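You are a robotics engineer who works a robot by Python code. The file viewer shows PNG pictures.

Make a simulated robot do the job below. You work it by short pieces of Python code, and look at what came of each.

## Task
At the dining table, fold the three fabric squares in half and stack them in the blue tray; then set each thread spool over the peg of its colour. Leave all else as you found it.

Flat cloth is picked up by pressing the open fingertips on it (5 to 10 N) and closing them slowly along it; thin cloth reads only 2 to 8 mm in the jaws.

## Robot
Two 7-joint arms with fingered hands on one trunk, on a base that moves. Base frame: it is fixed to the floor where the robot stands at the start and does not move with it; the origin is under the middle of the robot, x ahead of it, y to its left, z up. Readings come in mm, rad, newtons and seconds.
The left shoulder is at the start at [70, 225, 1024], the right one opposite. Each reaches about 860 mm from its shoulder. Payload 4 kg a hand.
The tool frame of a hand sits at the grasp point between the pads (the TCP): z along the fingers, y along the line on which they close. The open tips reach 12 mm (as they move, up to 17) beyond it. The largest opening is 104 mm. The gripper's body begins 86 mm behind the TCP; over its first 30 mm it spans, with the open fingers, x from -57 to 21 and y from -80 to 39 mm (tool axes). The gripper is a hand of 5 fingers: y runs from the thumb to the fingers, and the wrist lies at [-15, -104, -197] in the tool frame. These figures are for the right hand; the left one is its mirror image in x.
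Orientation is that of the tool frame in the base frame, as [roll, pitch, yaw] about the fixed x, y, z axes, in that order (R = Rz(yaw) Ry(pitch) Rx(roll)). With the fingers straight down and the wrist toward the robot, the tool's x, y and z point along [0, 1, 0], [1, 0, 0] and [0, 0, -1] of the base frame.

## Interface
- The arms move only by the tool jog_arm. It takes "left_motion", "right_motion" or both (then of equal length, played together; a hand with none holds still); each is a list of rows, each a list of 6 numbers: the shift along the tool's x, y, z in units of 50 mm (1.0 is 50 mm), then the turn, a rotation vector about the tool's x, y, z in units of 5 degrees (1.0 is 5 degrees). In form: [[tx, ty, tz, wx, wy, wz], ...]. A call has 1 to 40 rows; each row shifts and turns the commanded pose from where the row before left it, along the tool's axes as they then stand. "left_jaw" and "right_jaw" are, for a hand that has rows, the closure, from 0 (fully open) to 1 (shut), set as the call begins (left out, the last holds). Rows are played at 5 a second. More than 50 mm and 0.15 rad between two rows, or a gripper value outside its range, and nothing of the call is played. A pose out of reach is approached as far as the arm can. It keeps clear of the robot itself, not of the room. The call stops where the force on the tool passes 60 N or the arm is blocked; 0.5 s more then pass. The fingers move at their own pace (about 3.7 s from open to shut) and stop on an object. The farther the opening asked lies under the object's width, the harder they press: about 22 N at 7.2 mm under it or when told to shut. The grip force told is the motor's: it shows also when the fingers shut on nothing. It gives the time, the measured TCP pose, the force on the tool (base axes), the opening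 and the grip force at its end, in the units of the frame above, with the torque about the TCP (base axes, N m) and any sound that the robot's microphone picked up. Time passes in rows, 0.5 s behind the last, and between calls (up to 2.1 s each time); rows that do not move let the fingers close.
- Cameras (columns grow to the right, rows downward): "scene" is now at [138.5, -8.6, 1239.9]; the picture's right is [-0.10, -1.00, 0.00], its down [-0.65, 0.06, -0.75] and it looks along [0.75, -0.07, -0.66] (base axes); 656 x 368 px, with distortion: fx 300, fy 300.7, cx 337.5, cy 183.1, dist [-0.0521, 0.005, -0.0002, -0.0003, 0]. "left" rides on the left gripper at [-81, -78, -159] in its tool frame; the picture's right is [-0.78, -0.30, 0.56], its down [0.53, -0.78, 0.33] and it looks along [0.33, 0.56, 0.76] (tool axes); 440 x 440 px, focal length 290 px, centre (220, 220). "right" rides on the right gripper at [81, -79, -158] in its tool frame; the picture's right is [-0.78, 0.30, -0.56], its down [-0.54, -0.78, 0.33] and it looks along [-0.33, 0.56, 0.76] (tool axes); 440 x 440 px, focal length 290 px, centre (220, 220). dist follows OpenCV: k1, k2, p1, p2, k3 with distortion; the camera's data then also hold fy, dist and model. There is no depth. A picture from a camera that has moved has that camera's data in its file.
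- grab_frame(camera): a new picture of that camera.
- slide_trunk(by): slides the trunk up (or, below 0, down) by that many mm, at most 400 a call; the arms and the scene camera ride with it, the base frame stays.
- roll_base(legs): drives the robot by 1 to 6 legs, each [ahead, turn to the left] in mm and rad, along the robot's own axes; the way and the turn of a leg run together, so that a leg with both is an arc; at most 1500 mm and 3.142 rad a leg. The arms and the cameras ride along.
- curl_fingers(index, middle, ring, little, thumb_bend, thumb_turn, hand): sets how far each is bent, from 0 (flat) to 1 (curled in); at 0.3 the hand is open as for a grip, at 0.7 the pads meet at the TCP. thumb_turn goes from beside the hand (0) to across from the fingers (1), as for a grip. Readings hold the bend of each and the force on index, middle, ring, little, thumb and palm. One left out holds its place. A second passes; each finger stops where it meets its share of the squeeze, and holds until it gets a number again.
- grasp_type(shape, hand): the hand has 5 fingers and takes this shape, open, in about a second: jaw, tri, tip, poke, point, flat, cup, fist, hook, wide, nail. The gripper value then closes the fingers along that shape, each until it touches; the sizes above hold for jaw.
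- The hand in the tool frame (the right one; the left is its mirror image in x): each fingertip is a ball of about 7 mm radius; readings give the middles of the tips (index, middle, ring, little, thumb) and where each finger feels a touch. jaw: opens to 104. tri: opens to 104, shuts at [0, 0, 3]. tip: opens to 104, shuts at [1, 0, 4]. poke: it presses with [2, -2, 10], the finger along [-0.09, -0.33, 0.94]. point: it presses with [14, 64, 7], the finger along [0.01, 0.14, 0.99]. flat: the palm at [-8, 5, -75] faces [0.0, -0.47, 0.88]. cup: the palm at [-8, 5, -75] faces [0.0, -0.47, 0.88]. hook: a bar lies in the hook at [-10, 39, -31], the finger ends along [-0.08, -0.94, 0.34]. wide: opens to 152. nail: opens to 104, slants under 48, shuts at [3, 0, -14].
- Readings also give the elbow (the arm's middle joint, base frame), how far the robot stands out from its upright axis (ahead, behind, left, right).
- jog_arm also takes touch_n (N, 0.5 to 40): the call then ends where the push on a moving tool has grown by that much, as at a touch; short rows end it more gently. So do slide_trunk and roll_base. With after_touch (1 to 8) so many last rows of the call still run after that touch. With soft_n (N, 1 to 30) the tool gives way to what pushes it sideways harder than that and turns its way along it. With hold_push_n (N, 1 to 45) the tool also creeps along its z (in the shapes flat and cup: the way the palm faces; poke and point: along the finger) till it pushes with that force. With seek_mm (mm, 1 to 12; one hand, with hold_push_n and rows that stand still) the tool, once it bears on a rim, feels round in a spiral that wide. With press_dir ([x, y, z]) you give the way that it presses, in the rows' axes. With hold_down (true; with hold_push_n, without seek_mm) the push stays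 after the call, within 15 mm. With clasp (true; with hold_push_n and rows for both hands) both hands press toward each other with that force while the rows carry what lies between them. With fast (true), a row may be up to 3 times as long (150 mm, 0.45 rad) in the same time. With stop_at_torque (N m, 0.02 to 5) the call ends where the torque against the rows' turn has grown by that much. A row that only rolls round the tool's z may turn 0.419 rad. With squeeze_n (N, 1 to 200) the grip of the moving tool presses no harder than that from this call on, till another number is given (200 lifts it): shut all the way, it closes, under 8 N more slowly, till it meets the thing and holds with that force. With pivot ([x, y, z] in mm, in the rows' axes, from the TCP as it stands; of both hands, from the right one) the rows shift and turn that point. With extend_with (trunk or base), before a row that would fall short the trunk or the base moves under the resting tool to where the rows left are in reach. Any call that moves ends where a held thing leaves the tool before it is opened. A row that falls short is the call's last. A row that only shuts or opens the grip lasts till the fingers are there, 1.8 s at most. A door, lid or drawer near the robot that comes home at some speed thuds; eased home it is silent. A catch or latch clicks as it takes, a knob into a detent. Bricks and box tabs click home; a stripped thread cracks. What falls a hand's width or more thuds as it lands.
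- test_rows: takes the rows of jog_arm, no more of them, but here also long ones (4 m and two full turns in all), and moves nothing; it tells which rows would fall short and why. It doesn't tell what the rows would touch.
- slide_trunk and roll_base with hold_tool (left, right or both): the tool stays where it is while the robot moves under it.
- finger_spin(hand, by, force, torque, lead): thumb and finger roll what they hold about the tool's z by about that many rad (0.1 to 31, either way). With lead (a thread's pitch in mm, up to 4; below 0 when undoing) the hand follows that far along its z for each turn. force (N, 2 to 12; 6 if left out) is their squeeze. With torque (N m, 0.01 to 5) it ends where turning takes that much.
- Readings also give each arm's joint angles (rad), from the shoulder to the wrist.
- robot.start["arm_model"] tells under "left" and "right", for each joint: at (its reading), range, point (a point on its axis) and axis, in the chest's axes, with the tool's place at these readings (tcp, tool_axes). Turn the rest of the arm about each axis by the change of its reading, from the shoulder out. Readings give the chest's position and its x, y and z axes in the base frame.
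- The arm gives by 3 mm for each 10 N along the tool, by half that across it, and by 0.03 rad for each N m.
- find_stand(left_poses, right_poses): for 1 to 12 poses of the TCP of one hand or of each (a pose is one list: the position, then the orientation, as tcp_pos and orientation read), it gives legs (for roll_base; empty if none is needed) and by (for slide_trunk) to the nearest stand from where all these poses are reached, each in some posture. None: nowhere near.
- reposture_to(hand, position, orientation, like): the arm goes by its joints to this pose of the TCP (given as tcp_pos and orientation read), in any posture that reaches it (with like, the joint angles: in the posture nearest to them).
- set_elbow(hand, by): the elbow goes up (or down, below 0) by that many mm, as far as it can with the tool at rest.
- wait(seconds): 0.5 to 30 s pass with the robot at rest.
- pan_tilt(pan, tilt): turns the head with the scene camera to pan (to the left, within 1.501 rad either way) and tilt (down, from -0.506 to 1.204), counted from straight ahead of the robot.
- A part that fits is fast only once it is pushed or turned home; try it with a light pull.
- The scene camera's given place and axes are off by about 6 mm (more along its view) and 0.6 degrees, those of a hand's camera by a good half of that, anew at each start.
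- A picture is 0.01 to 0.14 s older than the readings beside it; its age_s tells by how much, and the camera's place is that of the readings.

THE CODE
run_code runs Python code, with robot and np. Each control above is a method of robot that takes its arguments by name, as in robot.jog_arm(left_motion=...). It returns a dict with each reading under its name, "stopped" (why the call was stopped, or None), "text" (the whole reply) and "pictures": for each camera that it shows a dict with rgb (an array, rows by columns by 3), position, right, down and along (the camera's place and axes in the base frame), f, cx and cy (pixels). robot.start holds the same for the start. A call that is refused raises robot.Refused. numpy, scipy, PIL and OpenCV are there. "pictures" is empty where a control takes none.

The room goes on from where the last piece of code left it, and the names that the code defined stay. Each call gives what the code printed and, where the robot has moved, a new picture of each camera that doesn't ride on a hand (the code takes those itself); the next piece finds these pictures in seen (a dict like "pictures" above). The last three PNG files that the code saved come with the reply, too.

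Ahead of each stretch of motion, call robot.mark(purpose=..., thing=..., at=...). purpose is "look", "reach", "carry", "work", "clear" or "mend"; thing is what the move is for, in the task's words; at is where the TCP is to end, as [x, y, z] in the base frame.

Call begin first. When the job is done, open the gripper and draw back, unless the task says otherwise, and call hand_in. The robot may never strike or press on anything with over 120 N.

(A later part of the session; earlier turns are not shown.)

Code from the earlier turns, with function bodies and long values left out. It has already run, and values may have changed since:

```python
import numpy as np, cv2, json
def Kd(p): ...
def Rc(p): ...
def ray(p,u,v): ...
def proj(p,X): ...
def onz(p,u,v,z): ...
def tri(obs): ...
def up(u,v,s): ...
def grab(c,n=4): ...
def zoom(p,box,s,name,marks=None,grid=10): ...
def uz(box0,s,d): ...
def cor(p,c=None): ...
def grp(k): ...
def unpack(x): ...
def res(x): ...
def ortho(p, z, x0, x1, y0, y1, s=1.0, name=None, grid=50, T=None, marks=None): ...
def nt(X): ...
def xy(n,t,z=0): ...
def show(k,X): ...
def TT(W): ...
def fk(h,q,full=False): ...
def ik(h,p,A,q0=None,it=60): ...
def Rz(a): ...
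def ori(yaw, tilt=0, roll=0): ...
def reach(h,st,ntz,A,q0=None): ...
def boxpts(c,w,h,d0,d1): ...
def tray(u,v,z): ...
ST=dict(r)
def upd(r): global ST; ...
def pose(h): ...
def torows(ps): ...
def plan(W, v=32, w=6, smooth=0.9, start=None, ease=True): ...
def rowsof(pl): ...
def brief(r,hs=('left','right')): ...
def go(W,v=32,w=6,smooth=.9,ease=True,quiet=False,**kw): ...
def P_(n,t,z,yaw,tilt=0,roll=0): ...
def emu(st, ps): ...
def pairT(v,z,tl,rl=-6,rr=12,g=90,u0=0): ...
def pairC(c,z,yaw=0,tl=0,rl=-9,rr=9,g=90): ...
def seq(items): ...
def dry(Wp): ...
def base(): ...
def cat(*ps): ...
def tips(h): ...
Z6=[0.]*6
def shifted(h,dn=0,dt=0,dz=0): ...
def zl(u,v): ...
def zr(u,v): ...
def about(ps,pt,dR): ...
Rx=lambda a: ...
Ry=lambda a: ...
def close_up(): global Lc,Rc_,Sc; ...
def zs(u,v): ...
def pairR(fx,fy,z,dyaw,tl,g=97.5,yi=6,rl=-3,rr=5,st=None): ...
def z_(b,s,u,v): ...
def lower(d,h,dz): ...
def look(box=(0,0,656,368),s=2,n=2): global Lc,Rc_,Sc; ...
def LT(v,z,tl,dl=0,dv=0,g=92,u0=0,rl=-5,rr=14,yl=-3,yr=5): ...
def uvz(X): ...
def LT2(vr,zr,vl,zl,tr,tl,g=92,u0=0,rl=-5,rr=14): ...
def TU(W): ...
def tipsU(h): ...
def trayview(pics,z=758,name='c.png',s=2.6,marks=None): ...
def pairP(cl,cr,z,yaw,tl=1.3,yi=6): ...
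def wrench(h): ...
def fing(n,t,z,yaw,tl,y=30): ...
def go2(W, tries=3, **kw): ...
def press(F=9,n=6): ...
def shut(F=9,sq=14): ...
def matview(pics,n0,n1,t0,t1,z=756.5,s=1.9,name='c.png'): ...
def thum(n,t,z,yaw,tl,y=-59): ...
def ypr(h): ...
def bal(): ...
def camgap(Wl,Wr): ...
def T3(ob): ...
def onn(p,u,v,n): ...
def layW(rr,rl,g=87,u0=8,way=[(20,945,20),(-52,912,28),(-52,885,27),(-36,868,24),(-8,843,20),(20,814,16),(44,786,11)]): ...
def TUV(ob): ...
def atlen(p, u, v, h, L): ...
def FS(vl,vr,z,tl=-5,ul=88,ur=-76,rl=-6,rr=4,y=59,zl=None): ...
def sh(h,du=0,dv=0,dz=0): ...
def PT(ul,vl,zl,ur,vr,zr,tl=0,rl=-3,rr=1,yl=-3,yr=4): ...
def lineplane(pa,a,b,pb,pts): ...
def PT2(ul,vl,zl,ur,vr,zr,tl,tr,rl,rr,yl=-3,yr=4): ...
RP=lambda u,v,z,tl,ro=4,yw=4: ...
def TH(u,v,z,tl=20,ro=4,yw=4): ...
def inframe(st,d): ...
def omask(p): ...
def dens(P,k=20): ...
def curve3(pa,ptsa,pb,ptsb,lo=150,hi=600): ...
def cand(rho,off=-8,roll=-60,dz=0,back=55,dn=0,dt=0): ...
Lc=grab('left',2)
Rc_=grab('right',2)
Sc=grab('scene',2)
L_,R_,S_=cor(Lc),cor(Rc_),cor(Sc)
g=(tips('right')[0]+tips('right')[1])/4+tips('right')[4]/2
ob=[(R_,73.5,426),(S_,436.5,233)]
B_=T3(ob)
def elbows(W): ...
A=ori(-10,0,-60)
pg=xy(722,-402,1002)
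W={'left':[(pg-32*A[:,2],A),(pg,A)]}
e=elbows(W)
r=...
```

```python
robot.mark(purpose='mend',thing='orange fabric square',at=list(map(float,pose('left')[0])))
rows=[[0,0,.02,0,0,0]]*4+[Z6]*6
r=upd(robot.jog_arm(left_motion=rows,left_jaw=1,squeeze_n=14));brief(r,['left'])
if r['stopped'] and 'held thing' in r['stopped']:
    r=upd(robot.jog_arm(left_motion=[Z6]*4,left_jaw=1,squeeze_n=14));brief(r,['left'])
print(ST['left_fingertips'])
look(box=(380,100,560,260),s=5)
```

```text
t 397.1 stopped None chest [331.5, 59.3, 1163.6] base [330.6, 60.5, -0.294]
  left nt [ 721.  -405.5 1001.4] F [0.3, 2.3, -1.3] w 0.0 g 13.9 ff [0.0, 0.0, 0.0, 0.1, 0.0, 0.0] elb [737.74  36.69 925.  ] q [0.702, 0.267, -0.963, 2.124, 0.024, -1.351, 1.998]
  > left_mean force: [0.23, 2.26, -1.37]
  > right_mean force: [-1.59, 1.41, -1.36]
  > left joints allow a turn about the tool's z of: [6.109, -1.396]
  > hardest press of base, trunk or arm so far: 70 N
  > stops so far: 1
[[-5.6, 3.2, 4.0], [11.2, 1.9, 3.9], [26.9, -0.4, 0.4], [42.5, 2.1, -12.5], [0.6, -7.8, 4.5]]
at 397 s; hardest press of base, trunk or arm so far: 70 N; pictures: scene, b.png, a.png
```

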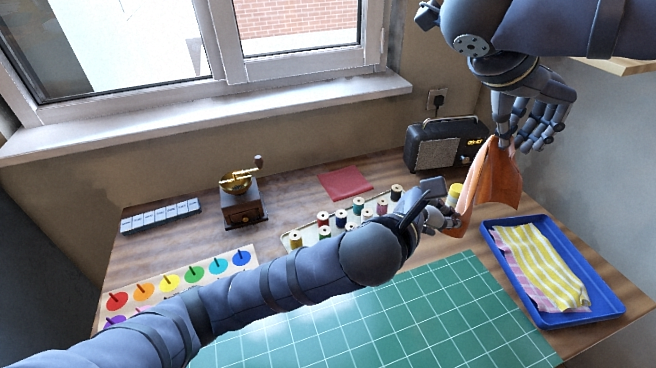

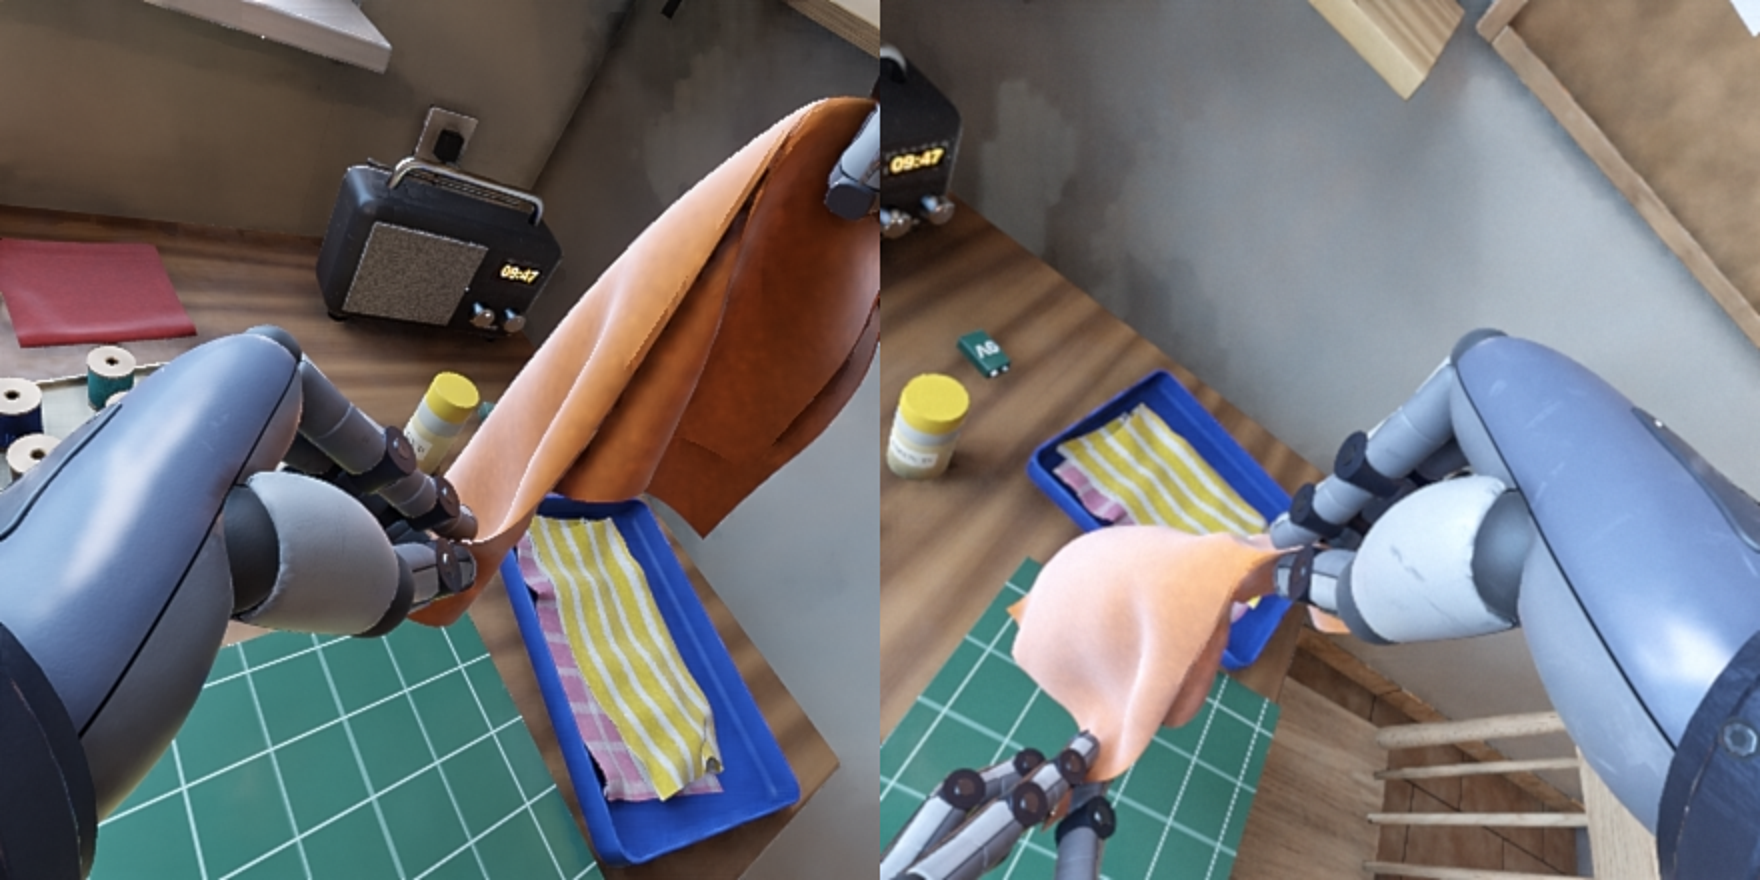

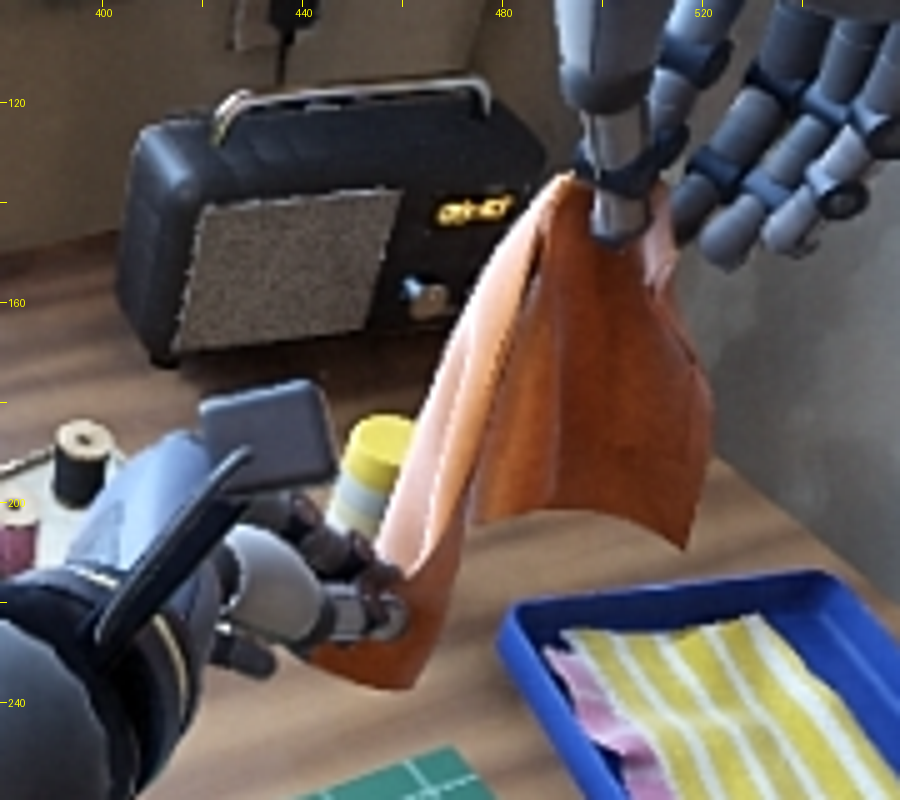

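```python
def ontool(h,p,u,v,y=-2):
    P0,A=pose(h);o,d=ray(cor(p),u,v);o=A.T@(o-P0);d=A.T@d;return (o+d*(y-o[1])/d[1]).round(1)
P0,A=pose('left')
mk=[proj(cor(Lc),P0+A@np.array([x,-2,z]))[0] for x in(-20,-10,0) for z in(-20,-10,0,10)]
zoom(Lc,(180,200,300,330),8,'a.png',marks=mk,grid=10)
mk=[proj(cor(Sc),P0+A@np.array([x,-2,z]))[0] for x in(-20,0,20) for z in(-20,-10,0,10)]
zoom(Sc,(420,185,490,245),14,'b.png',marks=mk,grid=10)
mk=[proj(cor(Rc_),P0+A@np.array([x,-2,z]))[0] for x in(-20,0,20) for z in(-20,-10,0,10)]
zoom(Rc_,(60,340,160,440),9,'c.png',marks=mk,grid=10)
```

```text
at 397 s; hardest press of base, trunk or arm so far: 70 N; pictures: a.png, b.png, c.png
```

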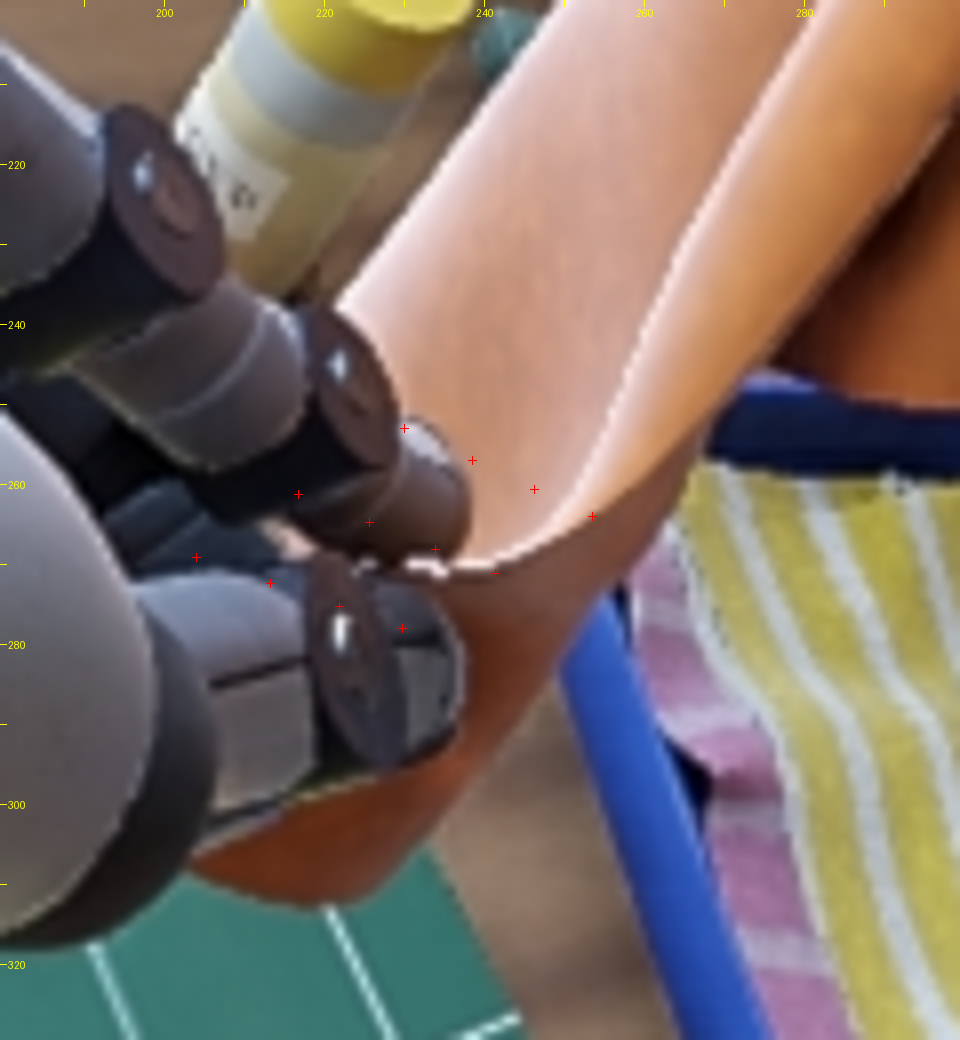

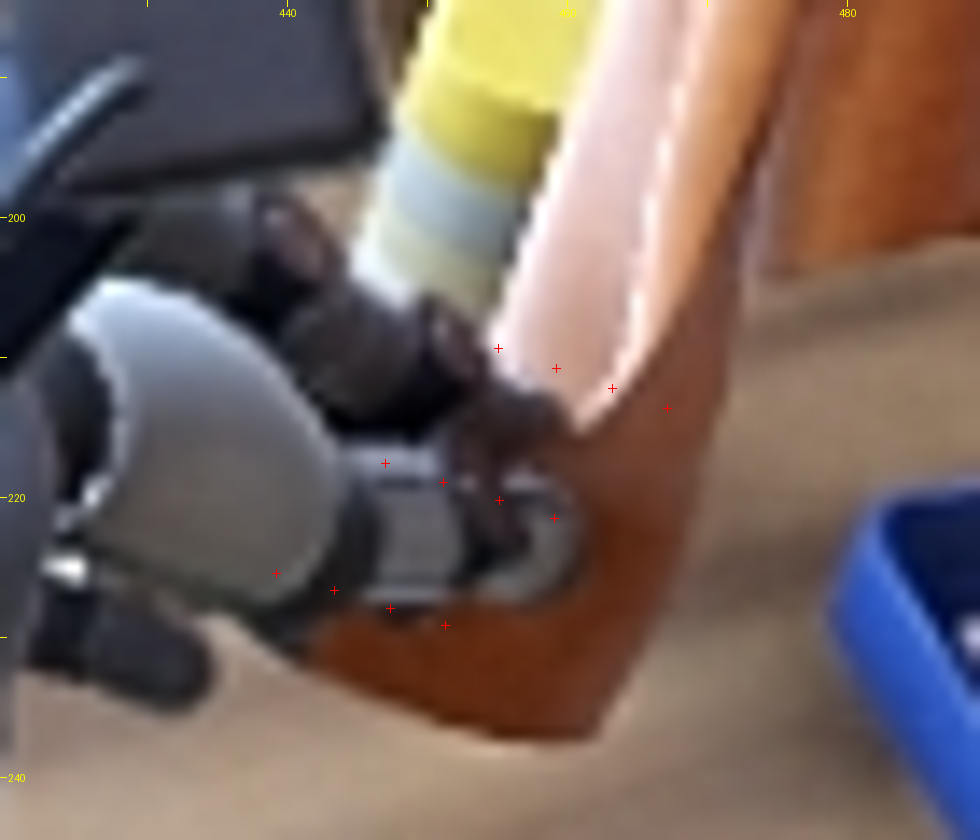

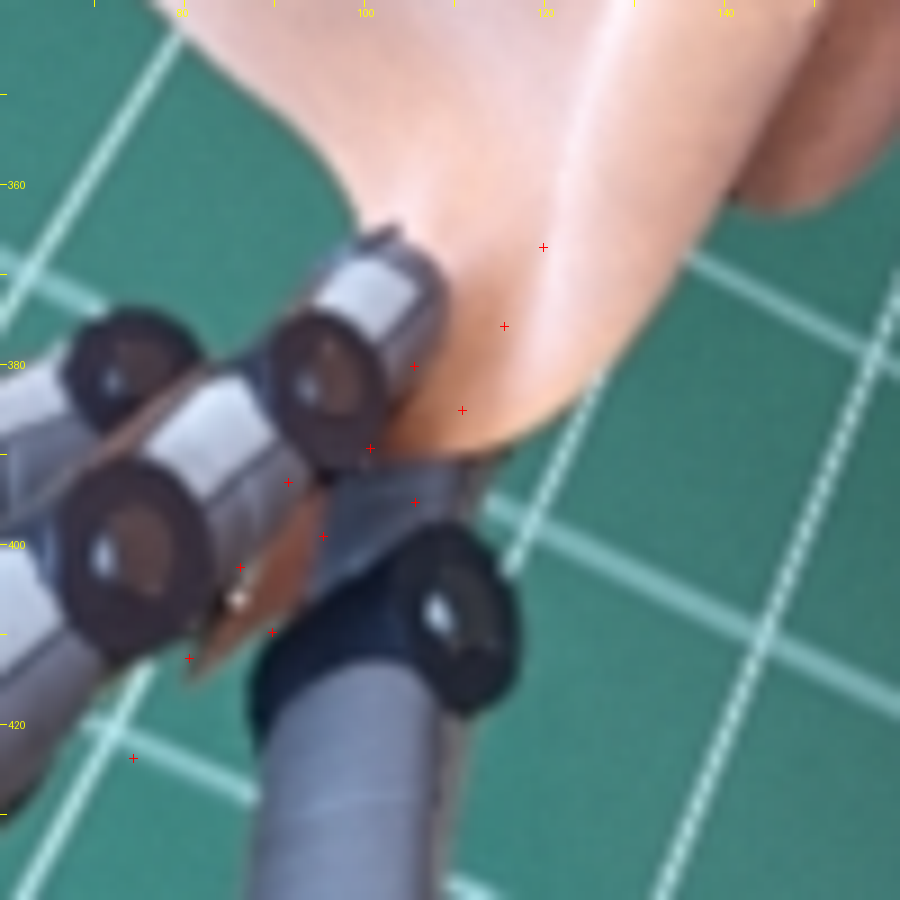

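```python
tg=pairR(520,45,1085,-26,6,g=87,yi=5,rl=-6,rr=6)
r0=nt(pose('right')[0]);r1=nt(tg['right'][0]);yl=ypr('left');yr=ypr('right');hd=base()[2]
ws=[]
for f in(.25,.5,.75):
    rp=r0+(r1-r0)*f;az=np.radians(90+(hd-26+90-90)*f);el=np.radians(-69*(1-f));d=156+(172-156)*min(1,f*2)
    lp=rp+d*np.array([np.cos(az)*np.cos(el),np.sin(az)*np.cos(el),np.sin(el)])
    ws.append({'left':P_(*lp,-10+(hd-31+10)*f,6*f,-60+54*f),'right':P_(*rp,-85+(hd-21+85)*f,10-4*f,6*f)})
    print(lp.round(),rp.round(),camgap(ws[-1]['left'],ws[-1]['right']))
print(camgap(tg['left'],tg['right']),nt(tg['left'][0]),r1)
W=cat(*ws,tg)
e=elbows(W);r=dry(W)
if 'every row' in r['text'] and e>890:
    robot.mark(purpose='mend',thing='orange fabric square',at=list(map(float,tg['right'][0])))
    r=go(W,v=14,w=4.5,smooth=1.5);print(ST['left_fingertips'],ST['right_fingertips'])
    look()
```

```text
[ 746. -336. 1004.] [ 719. -434. 1132.] (np.float64(150.0), array([ -77.6,   68.8, -108.4]))
[ 788. -282. 1019.] [ 716. -404. 1117.] (np.float64(104.5), array([-20.3,  71.2, -73.7]))
[ 831. -260. 1050.] [ 713. -375. 1101.] (np.float64(68.8), array([ 25.9,  54. , -33.8]))
(np.float64(63.2), array([55.5, 30.1,  1.1])) [ 862.27 -260.08 1085.  ] [ 710.55 -345.26 1085.  ]
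   left elbow lowest [754.  55. 936.   0.] end [ 843.  134. 1108.    0.] q [ 1.3   0.74 -0.87  1.87  1.25 -1.4   0.48]
   right elbow lowest [ 418. -490. 1355.    0.] end [ 418. -490. 1355.    0.] q [ 2.24  0.34 -1.88  2.06  1.37 -1.47  2.08]
    ['every row is in reach']
t 401.8 stopped None chest [331.5, 59.4, 1163.4] base [330.6, 60.5, -0.294]
  left nt [ 862.7 -260.7 1084.4] F [-1.5, 1.7, -0.9] w 0.0 g 14.0 ff [0.0, 0.0, 0.0, 0.0, 0.0, 0.0] elb [ 842.68  134.22 1106.  ] q [1.293, 0.738, -0.866, 1.864, 1.258, -1.395, 0.466]
  right nt [ 710.7 -344.7 1085. ] F [-1.0, 0.6, -0.7] w 0.0 g 13.7 ff [0.0, 0.0, 0.0, 0.1, 0.0, 0.0] elb [ 420.91 -490.59 1353.  ] q [2.231, 0.346, -1.874, 2.065, 1.374, -1.491, 2.091]
  > left joints allow a turn about the tool's z of: [2.967, -3.142]
  > right joints allow a turn about the tool's z of: [1.92, -4.538]
  > hardest press of base, trunk or arm so far: 70 N
  > stops so far: 1
[[-5.6, 3.2, 4.0], [11.1, 3.0, 5.3], [26.9, -0.4, 0.4], [42.5, 2.1, -12.5], [2.7, -8.4, 4.4]] [[6.4, 0.5, 3.0], [-11.0, 1.2, 5.0], [-28.1, -0.5, 1.8], [-42.6, 2.6, -12.1], [-1.7, -9.3, 3.8]]
at 402 s; hardest press of base, trunk or arm so far: 70 N; pictures: scene, b.png, a.png
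```

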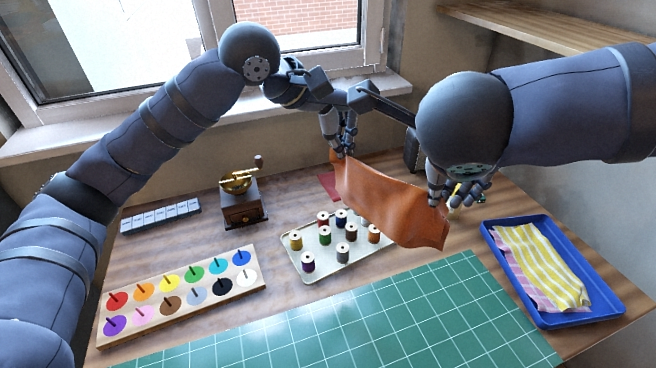

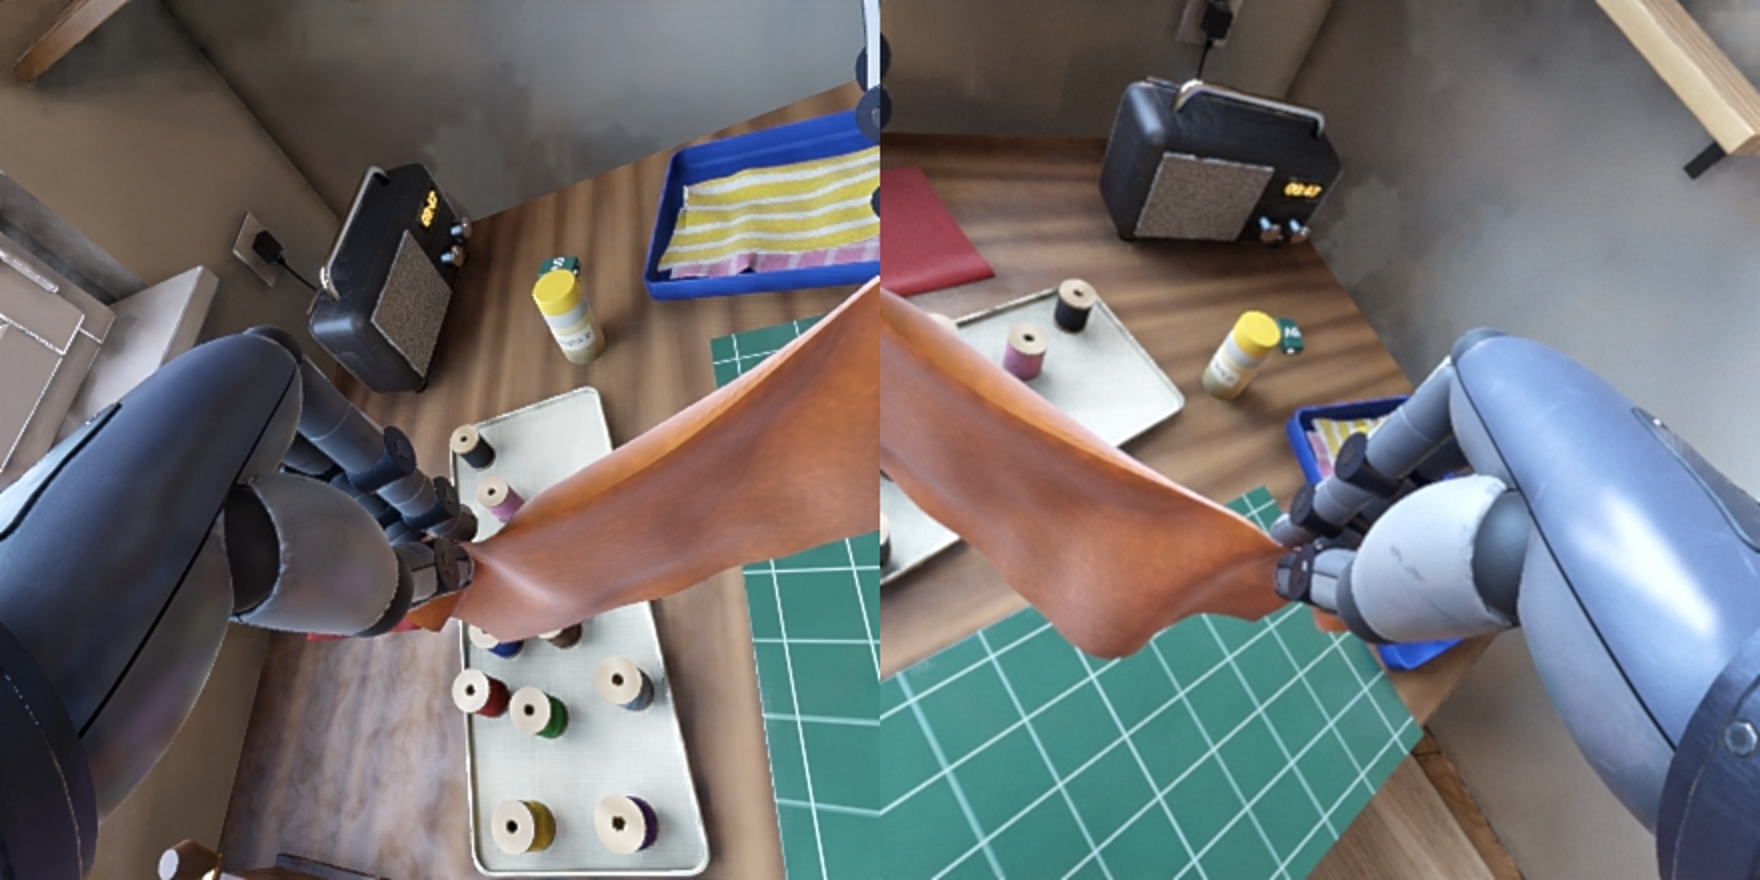

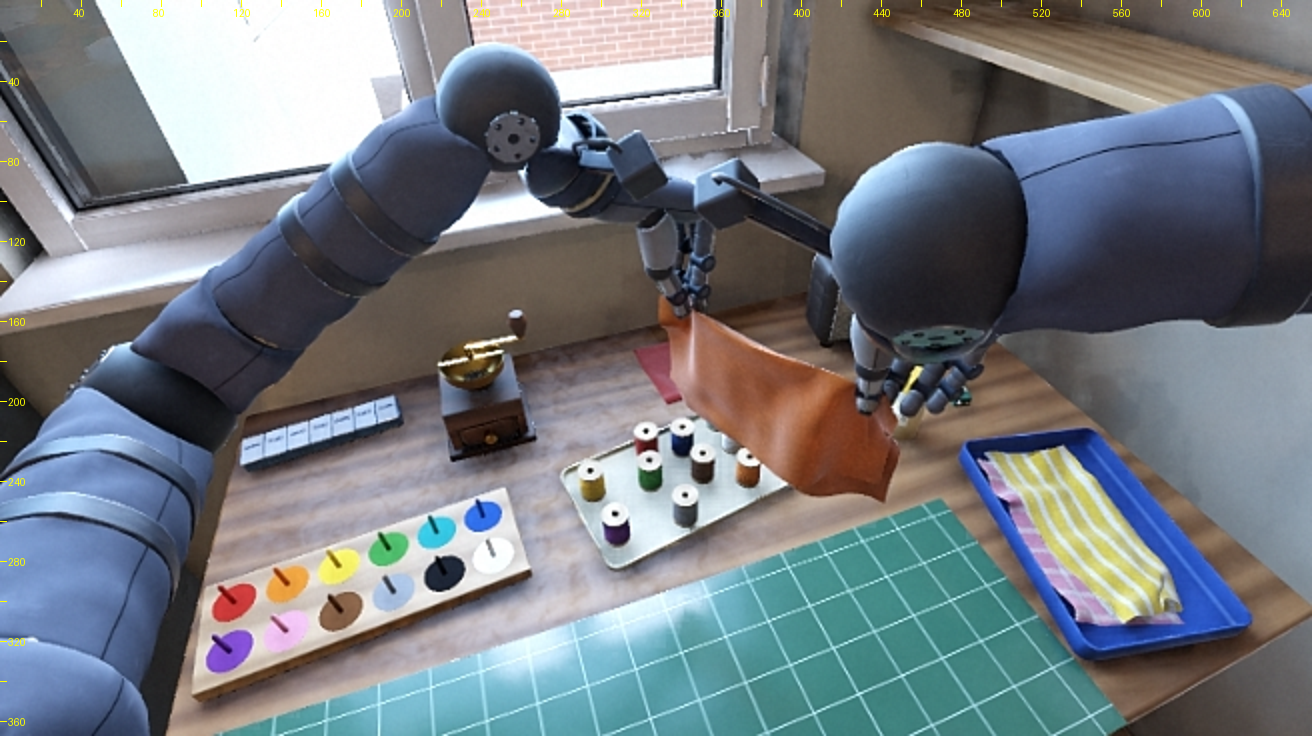

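```python
Lc=grab('left',3);Rc_=grab('right',3);Sc=grab('scene',3)
SPL3,SPR3,SPS3=Lc,Rc_,Sc
zoom(Sc,(315,135,465,260),7,'a.png',grid=10)
zoom(Rc_,(0,130,240,350),5,'b.png',grid=10)
zoom(Lc,(190,130,440,340),5,'c.png',grid=10)
L_,R_,S_=cor(Lc),cor(Rc_),cor(Sc)
```

```text
at 402 s; hardest press of base, trunk or arm so far: 70 N; pictures: a.png, b.png, c.png
```

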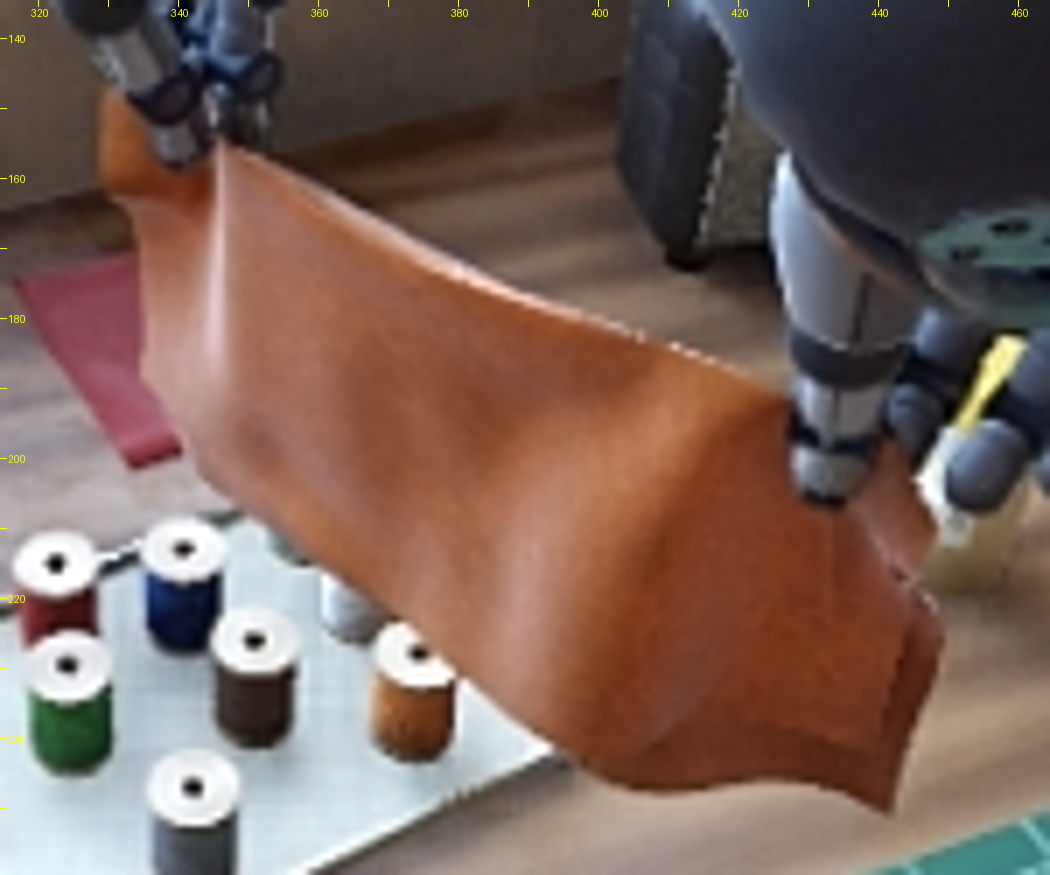

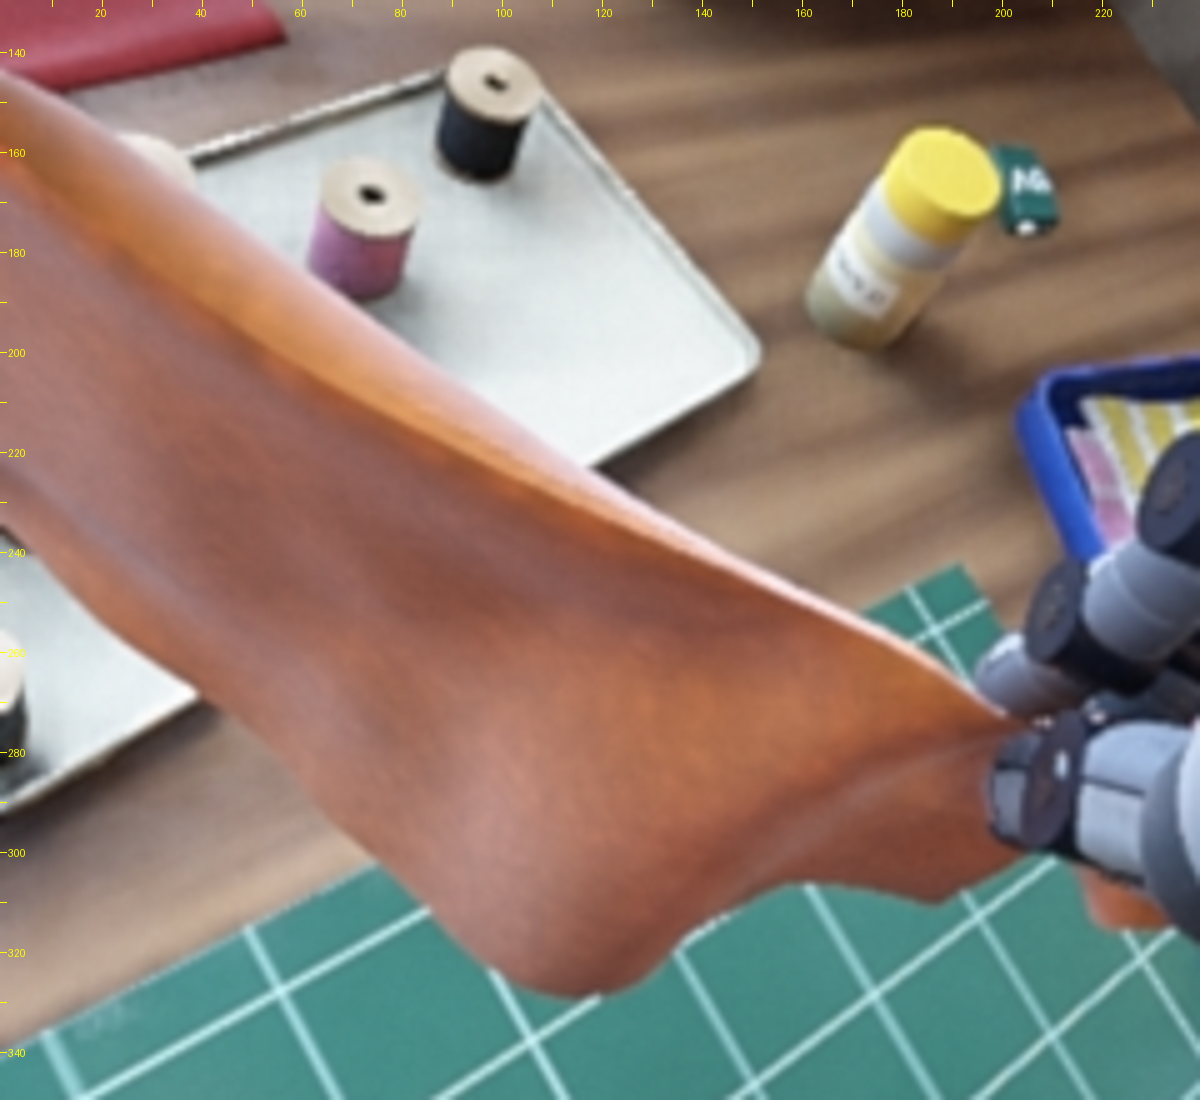

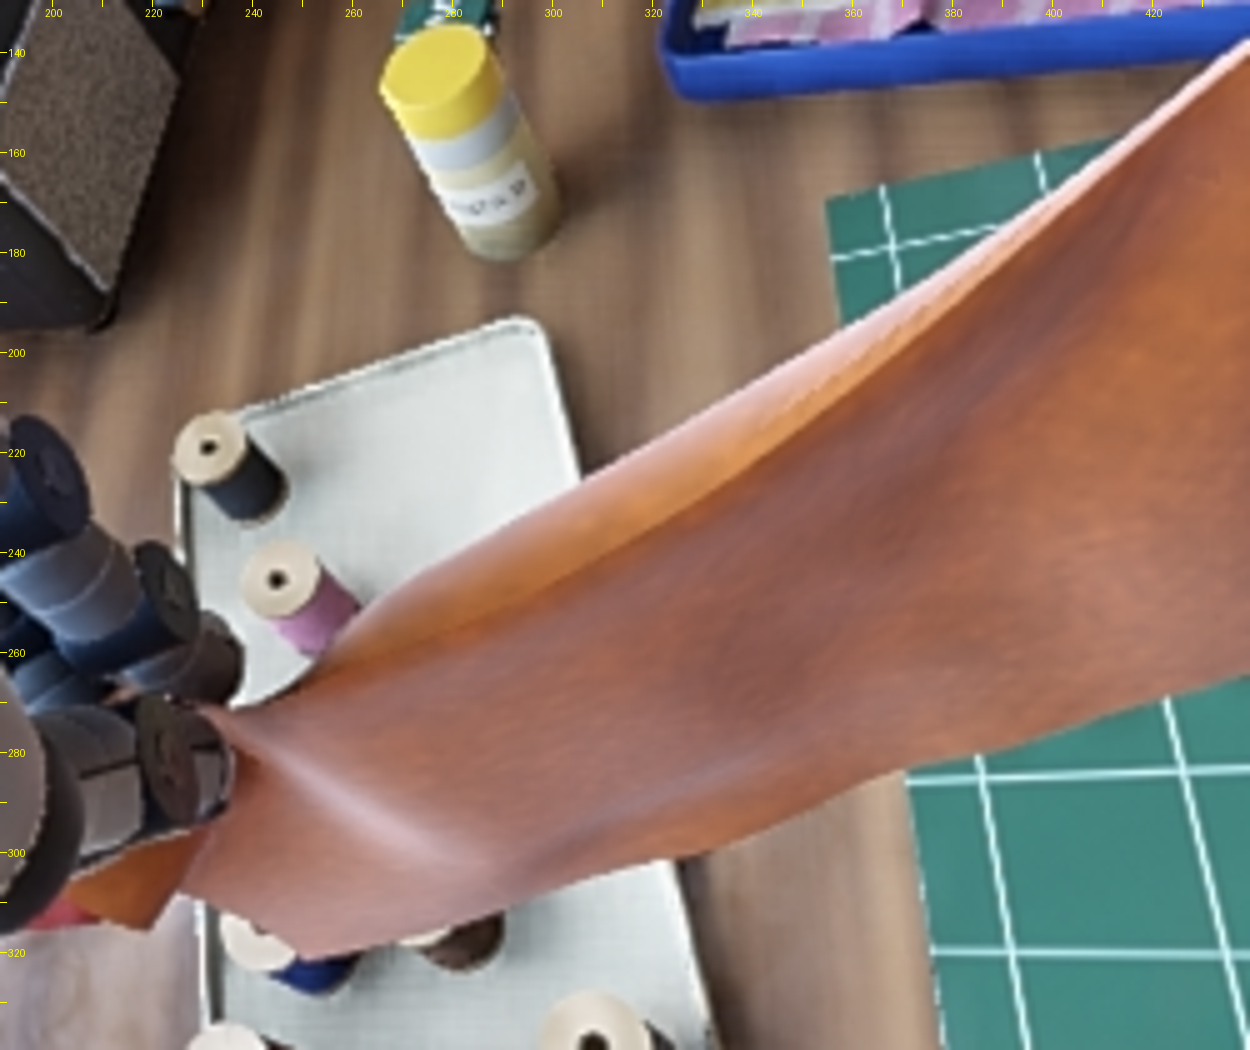

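```python
gl=(tips('left')[0]+tips('left')[1])/4+tips('left')[4]/2;g=(tips('right')[0]+tips('right')[1])/4+tips('right')[4]/2
ex=(gl-g)/np.linalg.norm(gl-g);ex[2]=0;ey=np.array([ex[1],-ex[0],0])
def loc(X): d=np.array(X)-g;return np.array([d@ex,d@ey,d[2]]).round()
print('left grip',loc(gl))
for nm,ob in dict(NL=[(L_,251,321),(S_,335,189)],NL2=[(L_,251,321),(S_,343,203)],FR=[(R_,187,310),(S_,441.5,250.5)],NR=[(R_,187,310),(S_,439,242)],lend=[(L_,219,315),(S_,329,161)]).items():
    print(nm,loc(T3(ob)),tri(ob)[1])
eS=[(335,189),(340,197),(344,203),(358,214),(380,231),(395,243),(405,247),(415,247),(425,246),(435,247),(441,250)]
print('L');E=curve3(L_,[(251,321),(270,317),(300,308),(330,301),(370,284),(400,276),(439,264)],S_,eS,150,450);print([tuple(loc(x)) for x in E])
print('R');E=curve3(R_,[(0,235),(20,254),(45,272),(70,298),(100,324),(115,329),(140,316),(160,307),(187,310)],S_,eS,150,450);print([tuple(loc(x)) for x in E])
```

```text
left grip [178.   0.  -1.]
NL [201.   2. -97.] [1.6, 1.6]
NL2 [ 221.   38. -175.] [5.3, 5.3]
FR [ -25.   25. -120.] [2.7, 2.7]
NR [-18.  14. -94.] [1.3, 1.3]
lend [197. -16. -17.] [2.4, 2.4]
L
(251, 321) [ 893. -253.  967.] 0.0 235.0
(270, 317) [ 879. -261.  951.] 0.0 230.0
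(300, 308) [ 847. -269.  954.] 0.1 202.0
(330, 301) [ 816. -272.  966.] 0.1 173.0
(370, 284) [ 782. -287.  966.] 0.3 148.0
(400, 276) [ 758. -290.  973.] 0.2 130.0
(439, 264) [ 731. -296.  978.] 0.2 115.0
[(np.float64(206.0), np.float64(10.0), np.float64(-114.0)), (np.float64(190.0), np.float64(10.0), np.float64(-129.0)), (np.float64(158.0), np.float64(2.0), np.float64(-126.0)), (np.float64(129.0), np.float64(-10.0), np.float64(-115.0)), (np.float64(92.0), np.float64(-14.0), np.float64(-115.0)), (np.float64(70.0), np.float64(-22.0), np.float64(-107.0)), (np.float64(43.0), np.float64(-29.0), np.float64(-103.0))]
R
(0, 235) [ 840. -266.  961.] 0.1 194.0
(20, 254) [ 816. -272.  966.] 0.4 173.0
(45, 272) [ 794. -282.  964.] 0.5 157.0
(70, 298) [ 761. -286.  977.] 0.1 130.0
(100, 324) [ 730. -296.  979.] 0.2 114.0
(115, 329) [ 720. -304.  979.] 0.0 110.0
(140, 316) [ 718. -333.  963.] 0.0 118.0
(160, 307) [ 715. -357.  958.] 0.1 123.0
(187, 310) [ 697. -377.  965.] 3.4 121.0
[(np.float64(153.0), np.float64(-4.0), np.float64(-119.0)), (np.float64(129.0), np.float64(-11.0), np.float64(-114.0)), (np.float64(105.0), np.float64(-12.0), np.float64(-116.0)), (np.float64(74.0), np.float64(-24.0), np.float64(-104.0)), (np.float64(42.0), np.float64(-30.0), np.float64(-101.0)), (np.float64(30.0), np.float64(-28.0), np.float64(-102.0)), (np.float64(14.0), np.float64(-3.0), np.float64(-117.0)), (np.float64(-0.0), np.float64(16.0), np.float64(-122.0)), (np.float64(-25.0), np.float64(25.0), np.float64(-116.0))]
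at 402 s; hardest press of base, trunk or arm so far: 70 N; pictures: none, as the robot has not moved
```

```python
robot.mark(purpose='carry',thing='orange fabric square',at=list(map(float,xy(420,-520,975))))
r=upd(robot.roll_base(legs=[[0,-0.738]]));brief(r);print(base())
if not r['stopped']:
    r=upd(robot.slide_trunk(by=-110));brief(r)
print(ST['left_fingertips'],ST['right_fingertips'])
look()
print(uvz(pose('left')[0]),uvz(pose('right')[0]),ypr('left'),ypr('right'))
```

```text
t 404.6 stopped None chest [332.0, 59.6, 1163.4] base [331.6, 57.2, -1.024]
  left nt [ 584.4 -558.5 1084.2] F [0.5, 1.9, -0.7] w 0.0 g 14.0 ff [0.0, 0.1, 0.2, 0.0, 0.1, 0.0] elb [ 832.09 -251.07 1106.  ] q [1.292, 0.738, -0.866, 1.866, 1.258, -1.395, 0.466]
  right nt [ 414.4 -519.7 1084.9] F [-0.6, 1.0, -0.8] w 0.0 g 14.1 ff [0.0, 0.0, 0.1, 0.0, 0.0, 0.0] elb [ 100.31 -435.7  1353.  ] q [2.231, 0.347, -1.874, 2.066, 1.372, -1.491, 2.091]
  > hardest press of base, trunk or arm so far: 70 N
  > stops so far: 1
[333.17 -47.17 -76.52]
t 406.5 stopped None chest [331.3, 59.6, 1052.7] base [331.6, 57.2, -1.022]
  left nt [ 584.  -557.8  975.1] F [0.1, 0.7, -0.7] w 0.0 g 14.3 ff [0.0, 0.0, 0.1, 0.0, 0.0, 0.0] elb [ 832.4  -250.12  996.  ] q [1.295, 0.738, -0.866, 1.866, 1.26, -1.395, 0.468]
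  right nt [ 414.3 -519.4  975.7] F [-0.9, -0.5, -0.7] w 0.0 g 14.2 ff [0.1, 0.1, 0.0, 0.0, 0.0, 0.0] elb [ 100.61 -434.75 1243.  ] q [2.234, 0.347, -1.873, 2.065, 1.375, -1.491, 2.087]
  > hardest press of base, trunk or arm so far: 70 N
  > stops so far: 1
[[-5.6, 3.2, 4.0], [11.1, 3.0, 5.3], [26.9, -0.4, 0.4], [42.5, 2.1, -12.5], [1.2, -8.1, 4.3]] [[6.4, 0.5, 3.0], [-11.0, 1.2, 5.0], [-28.1, -0.5, 1.8], [-42.6, 2.6, -12.1], [-0.9, -9.9, 4.3]]
[-133.71  123.35  975.1 ] [-307.69  121.33  975.7 ] (np.float64(-107.73), np.float64(6.3), np.float64(-6.28)) (np.float64(-97.64), np.float64(6.08), np.float64(5.88))
at 407 s; hardest press of base, trunk or arm so far: 70 N; pictures: scene, b.png, a.png
```

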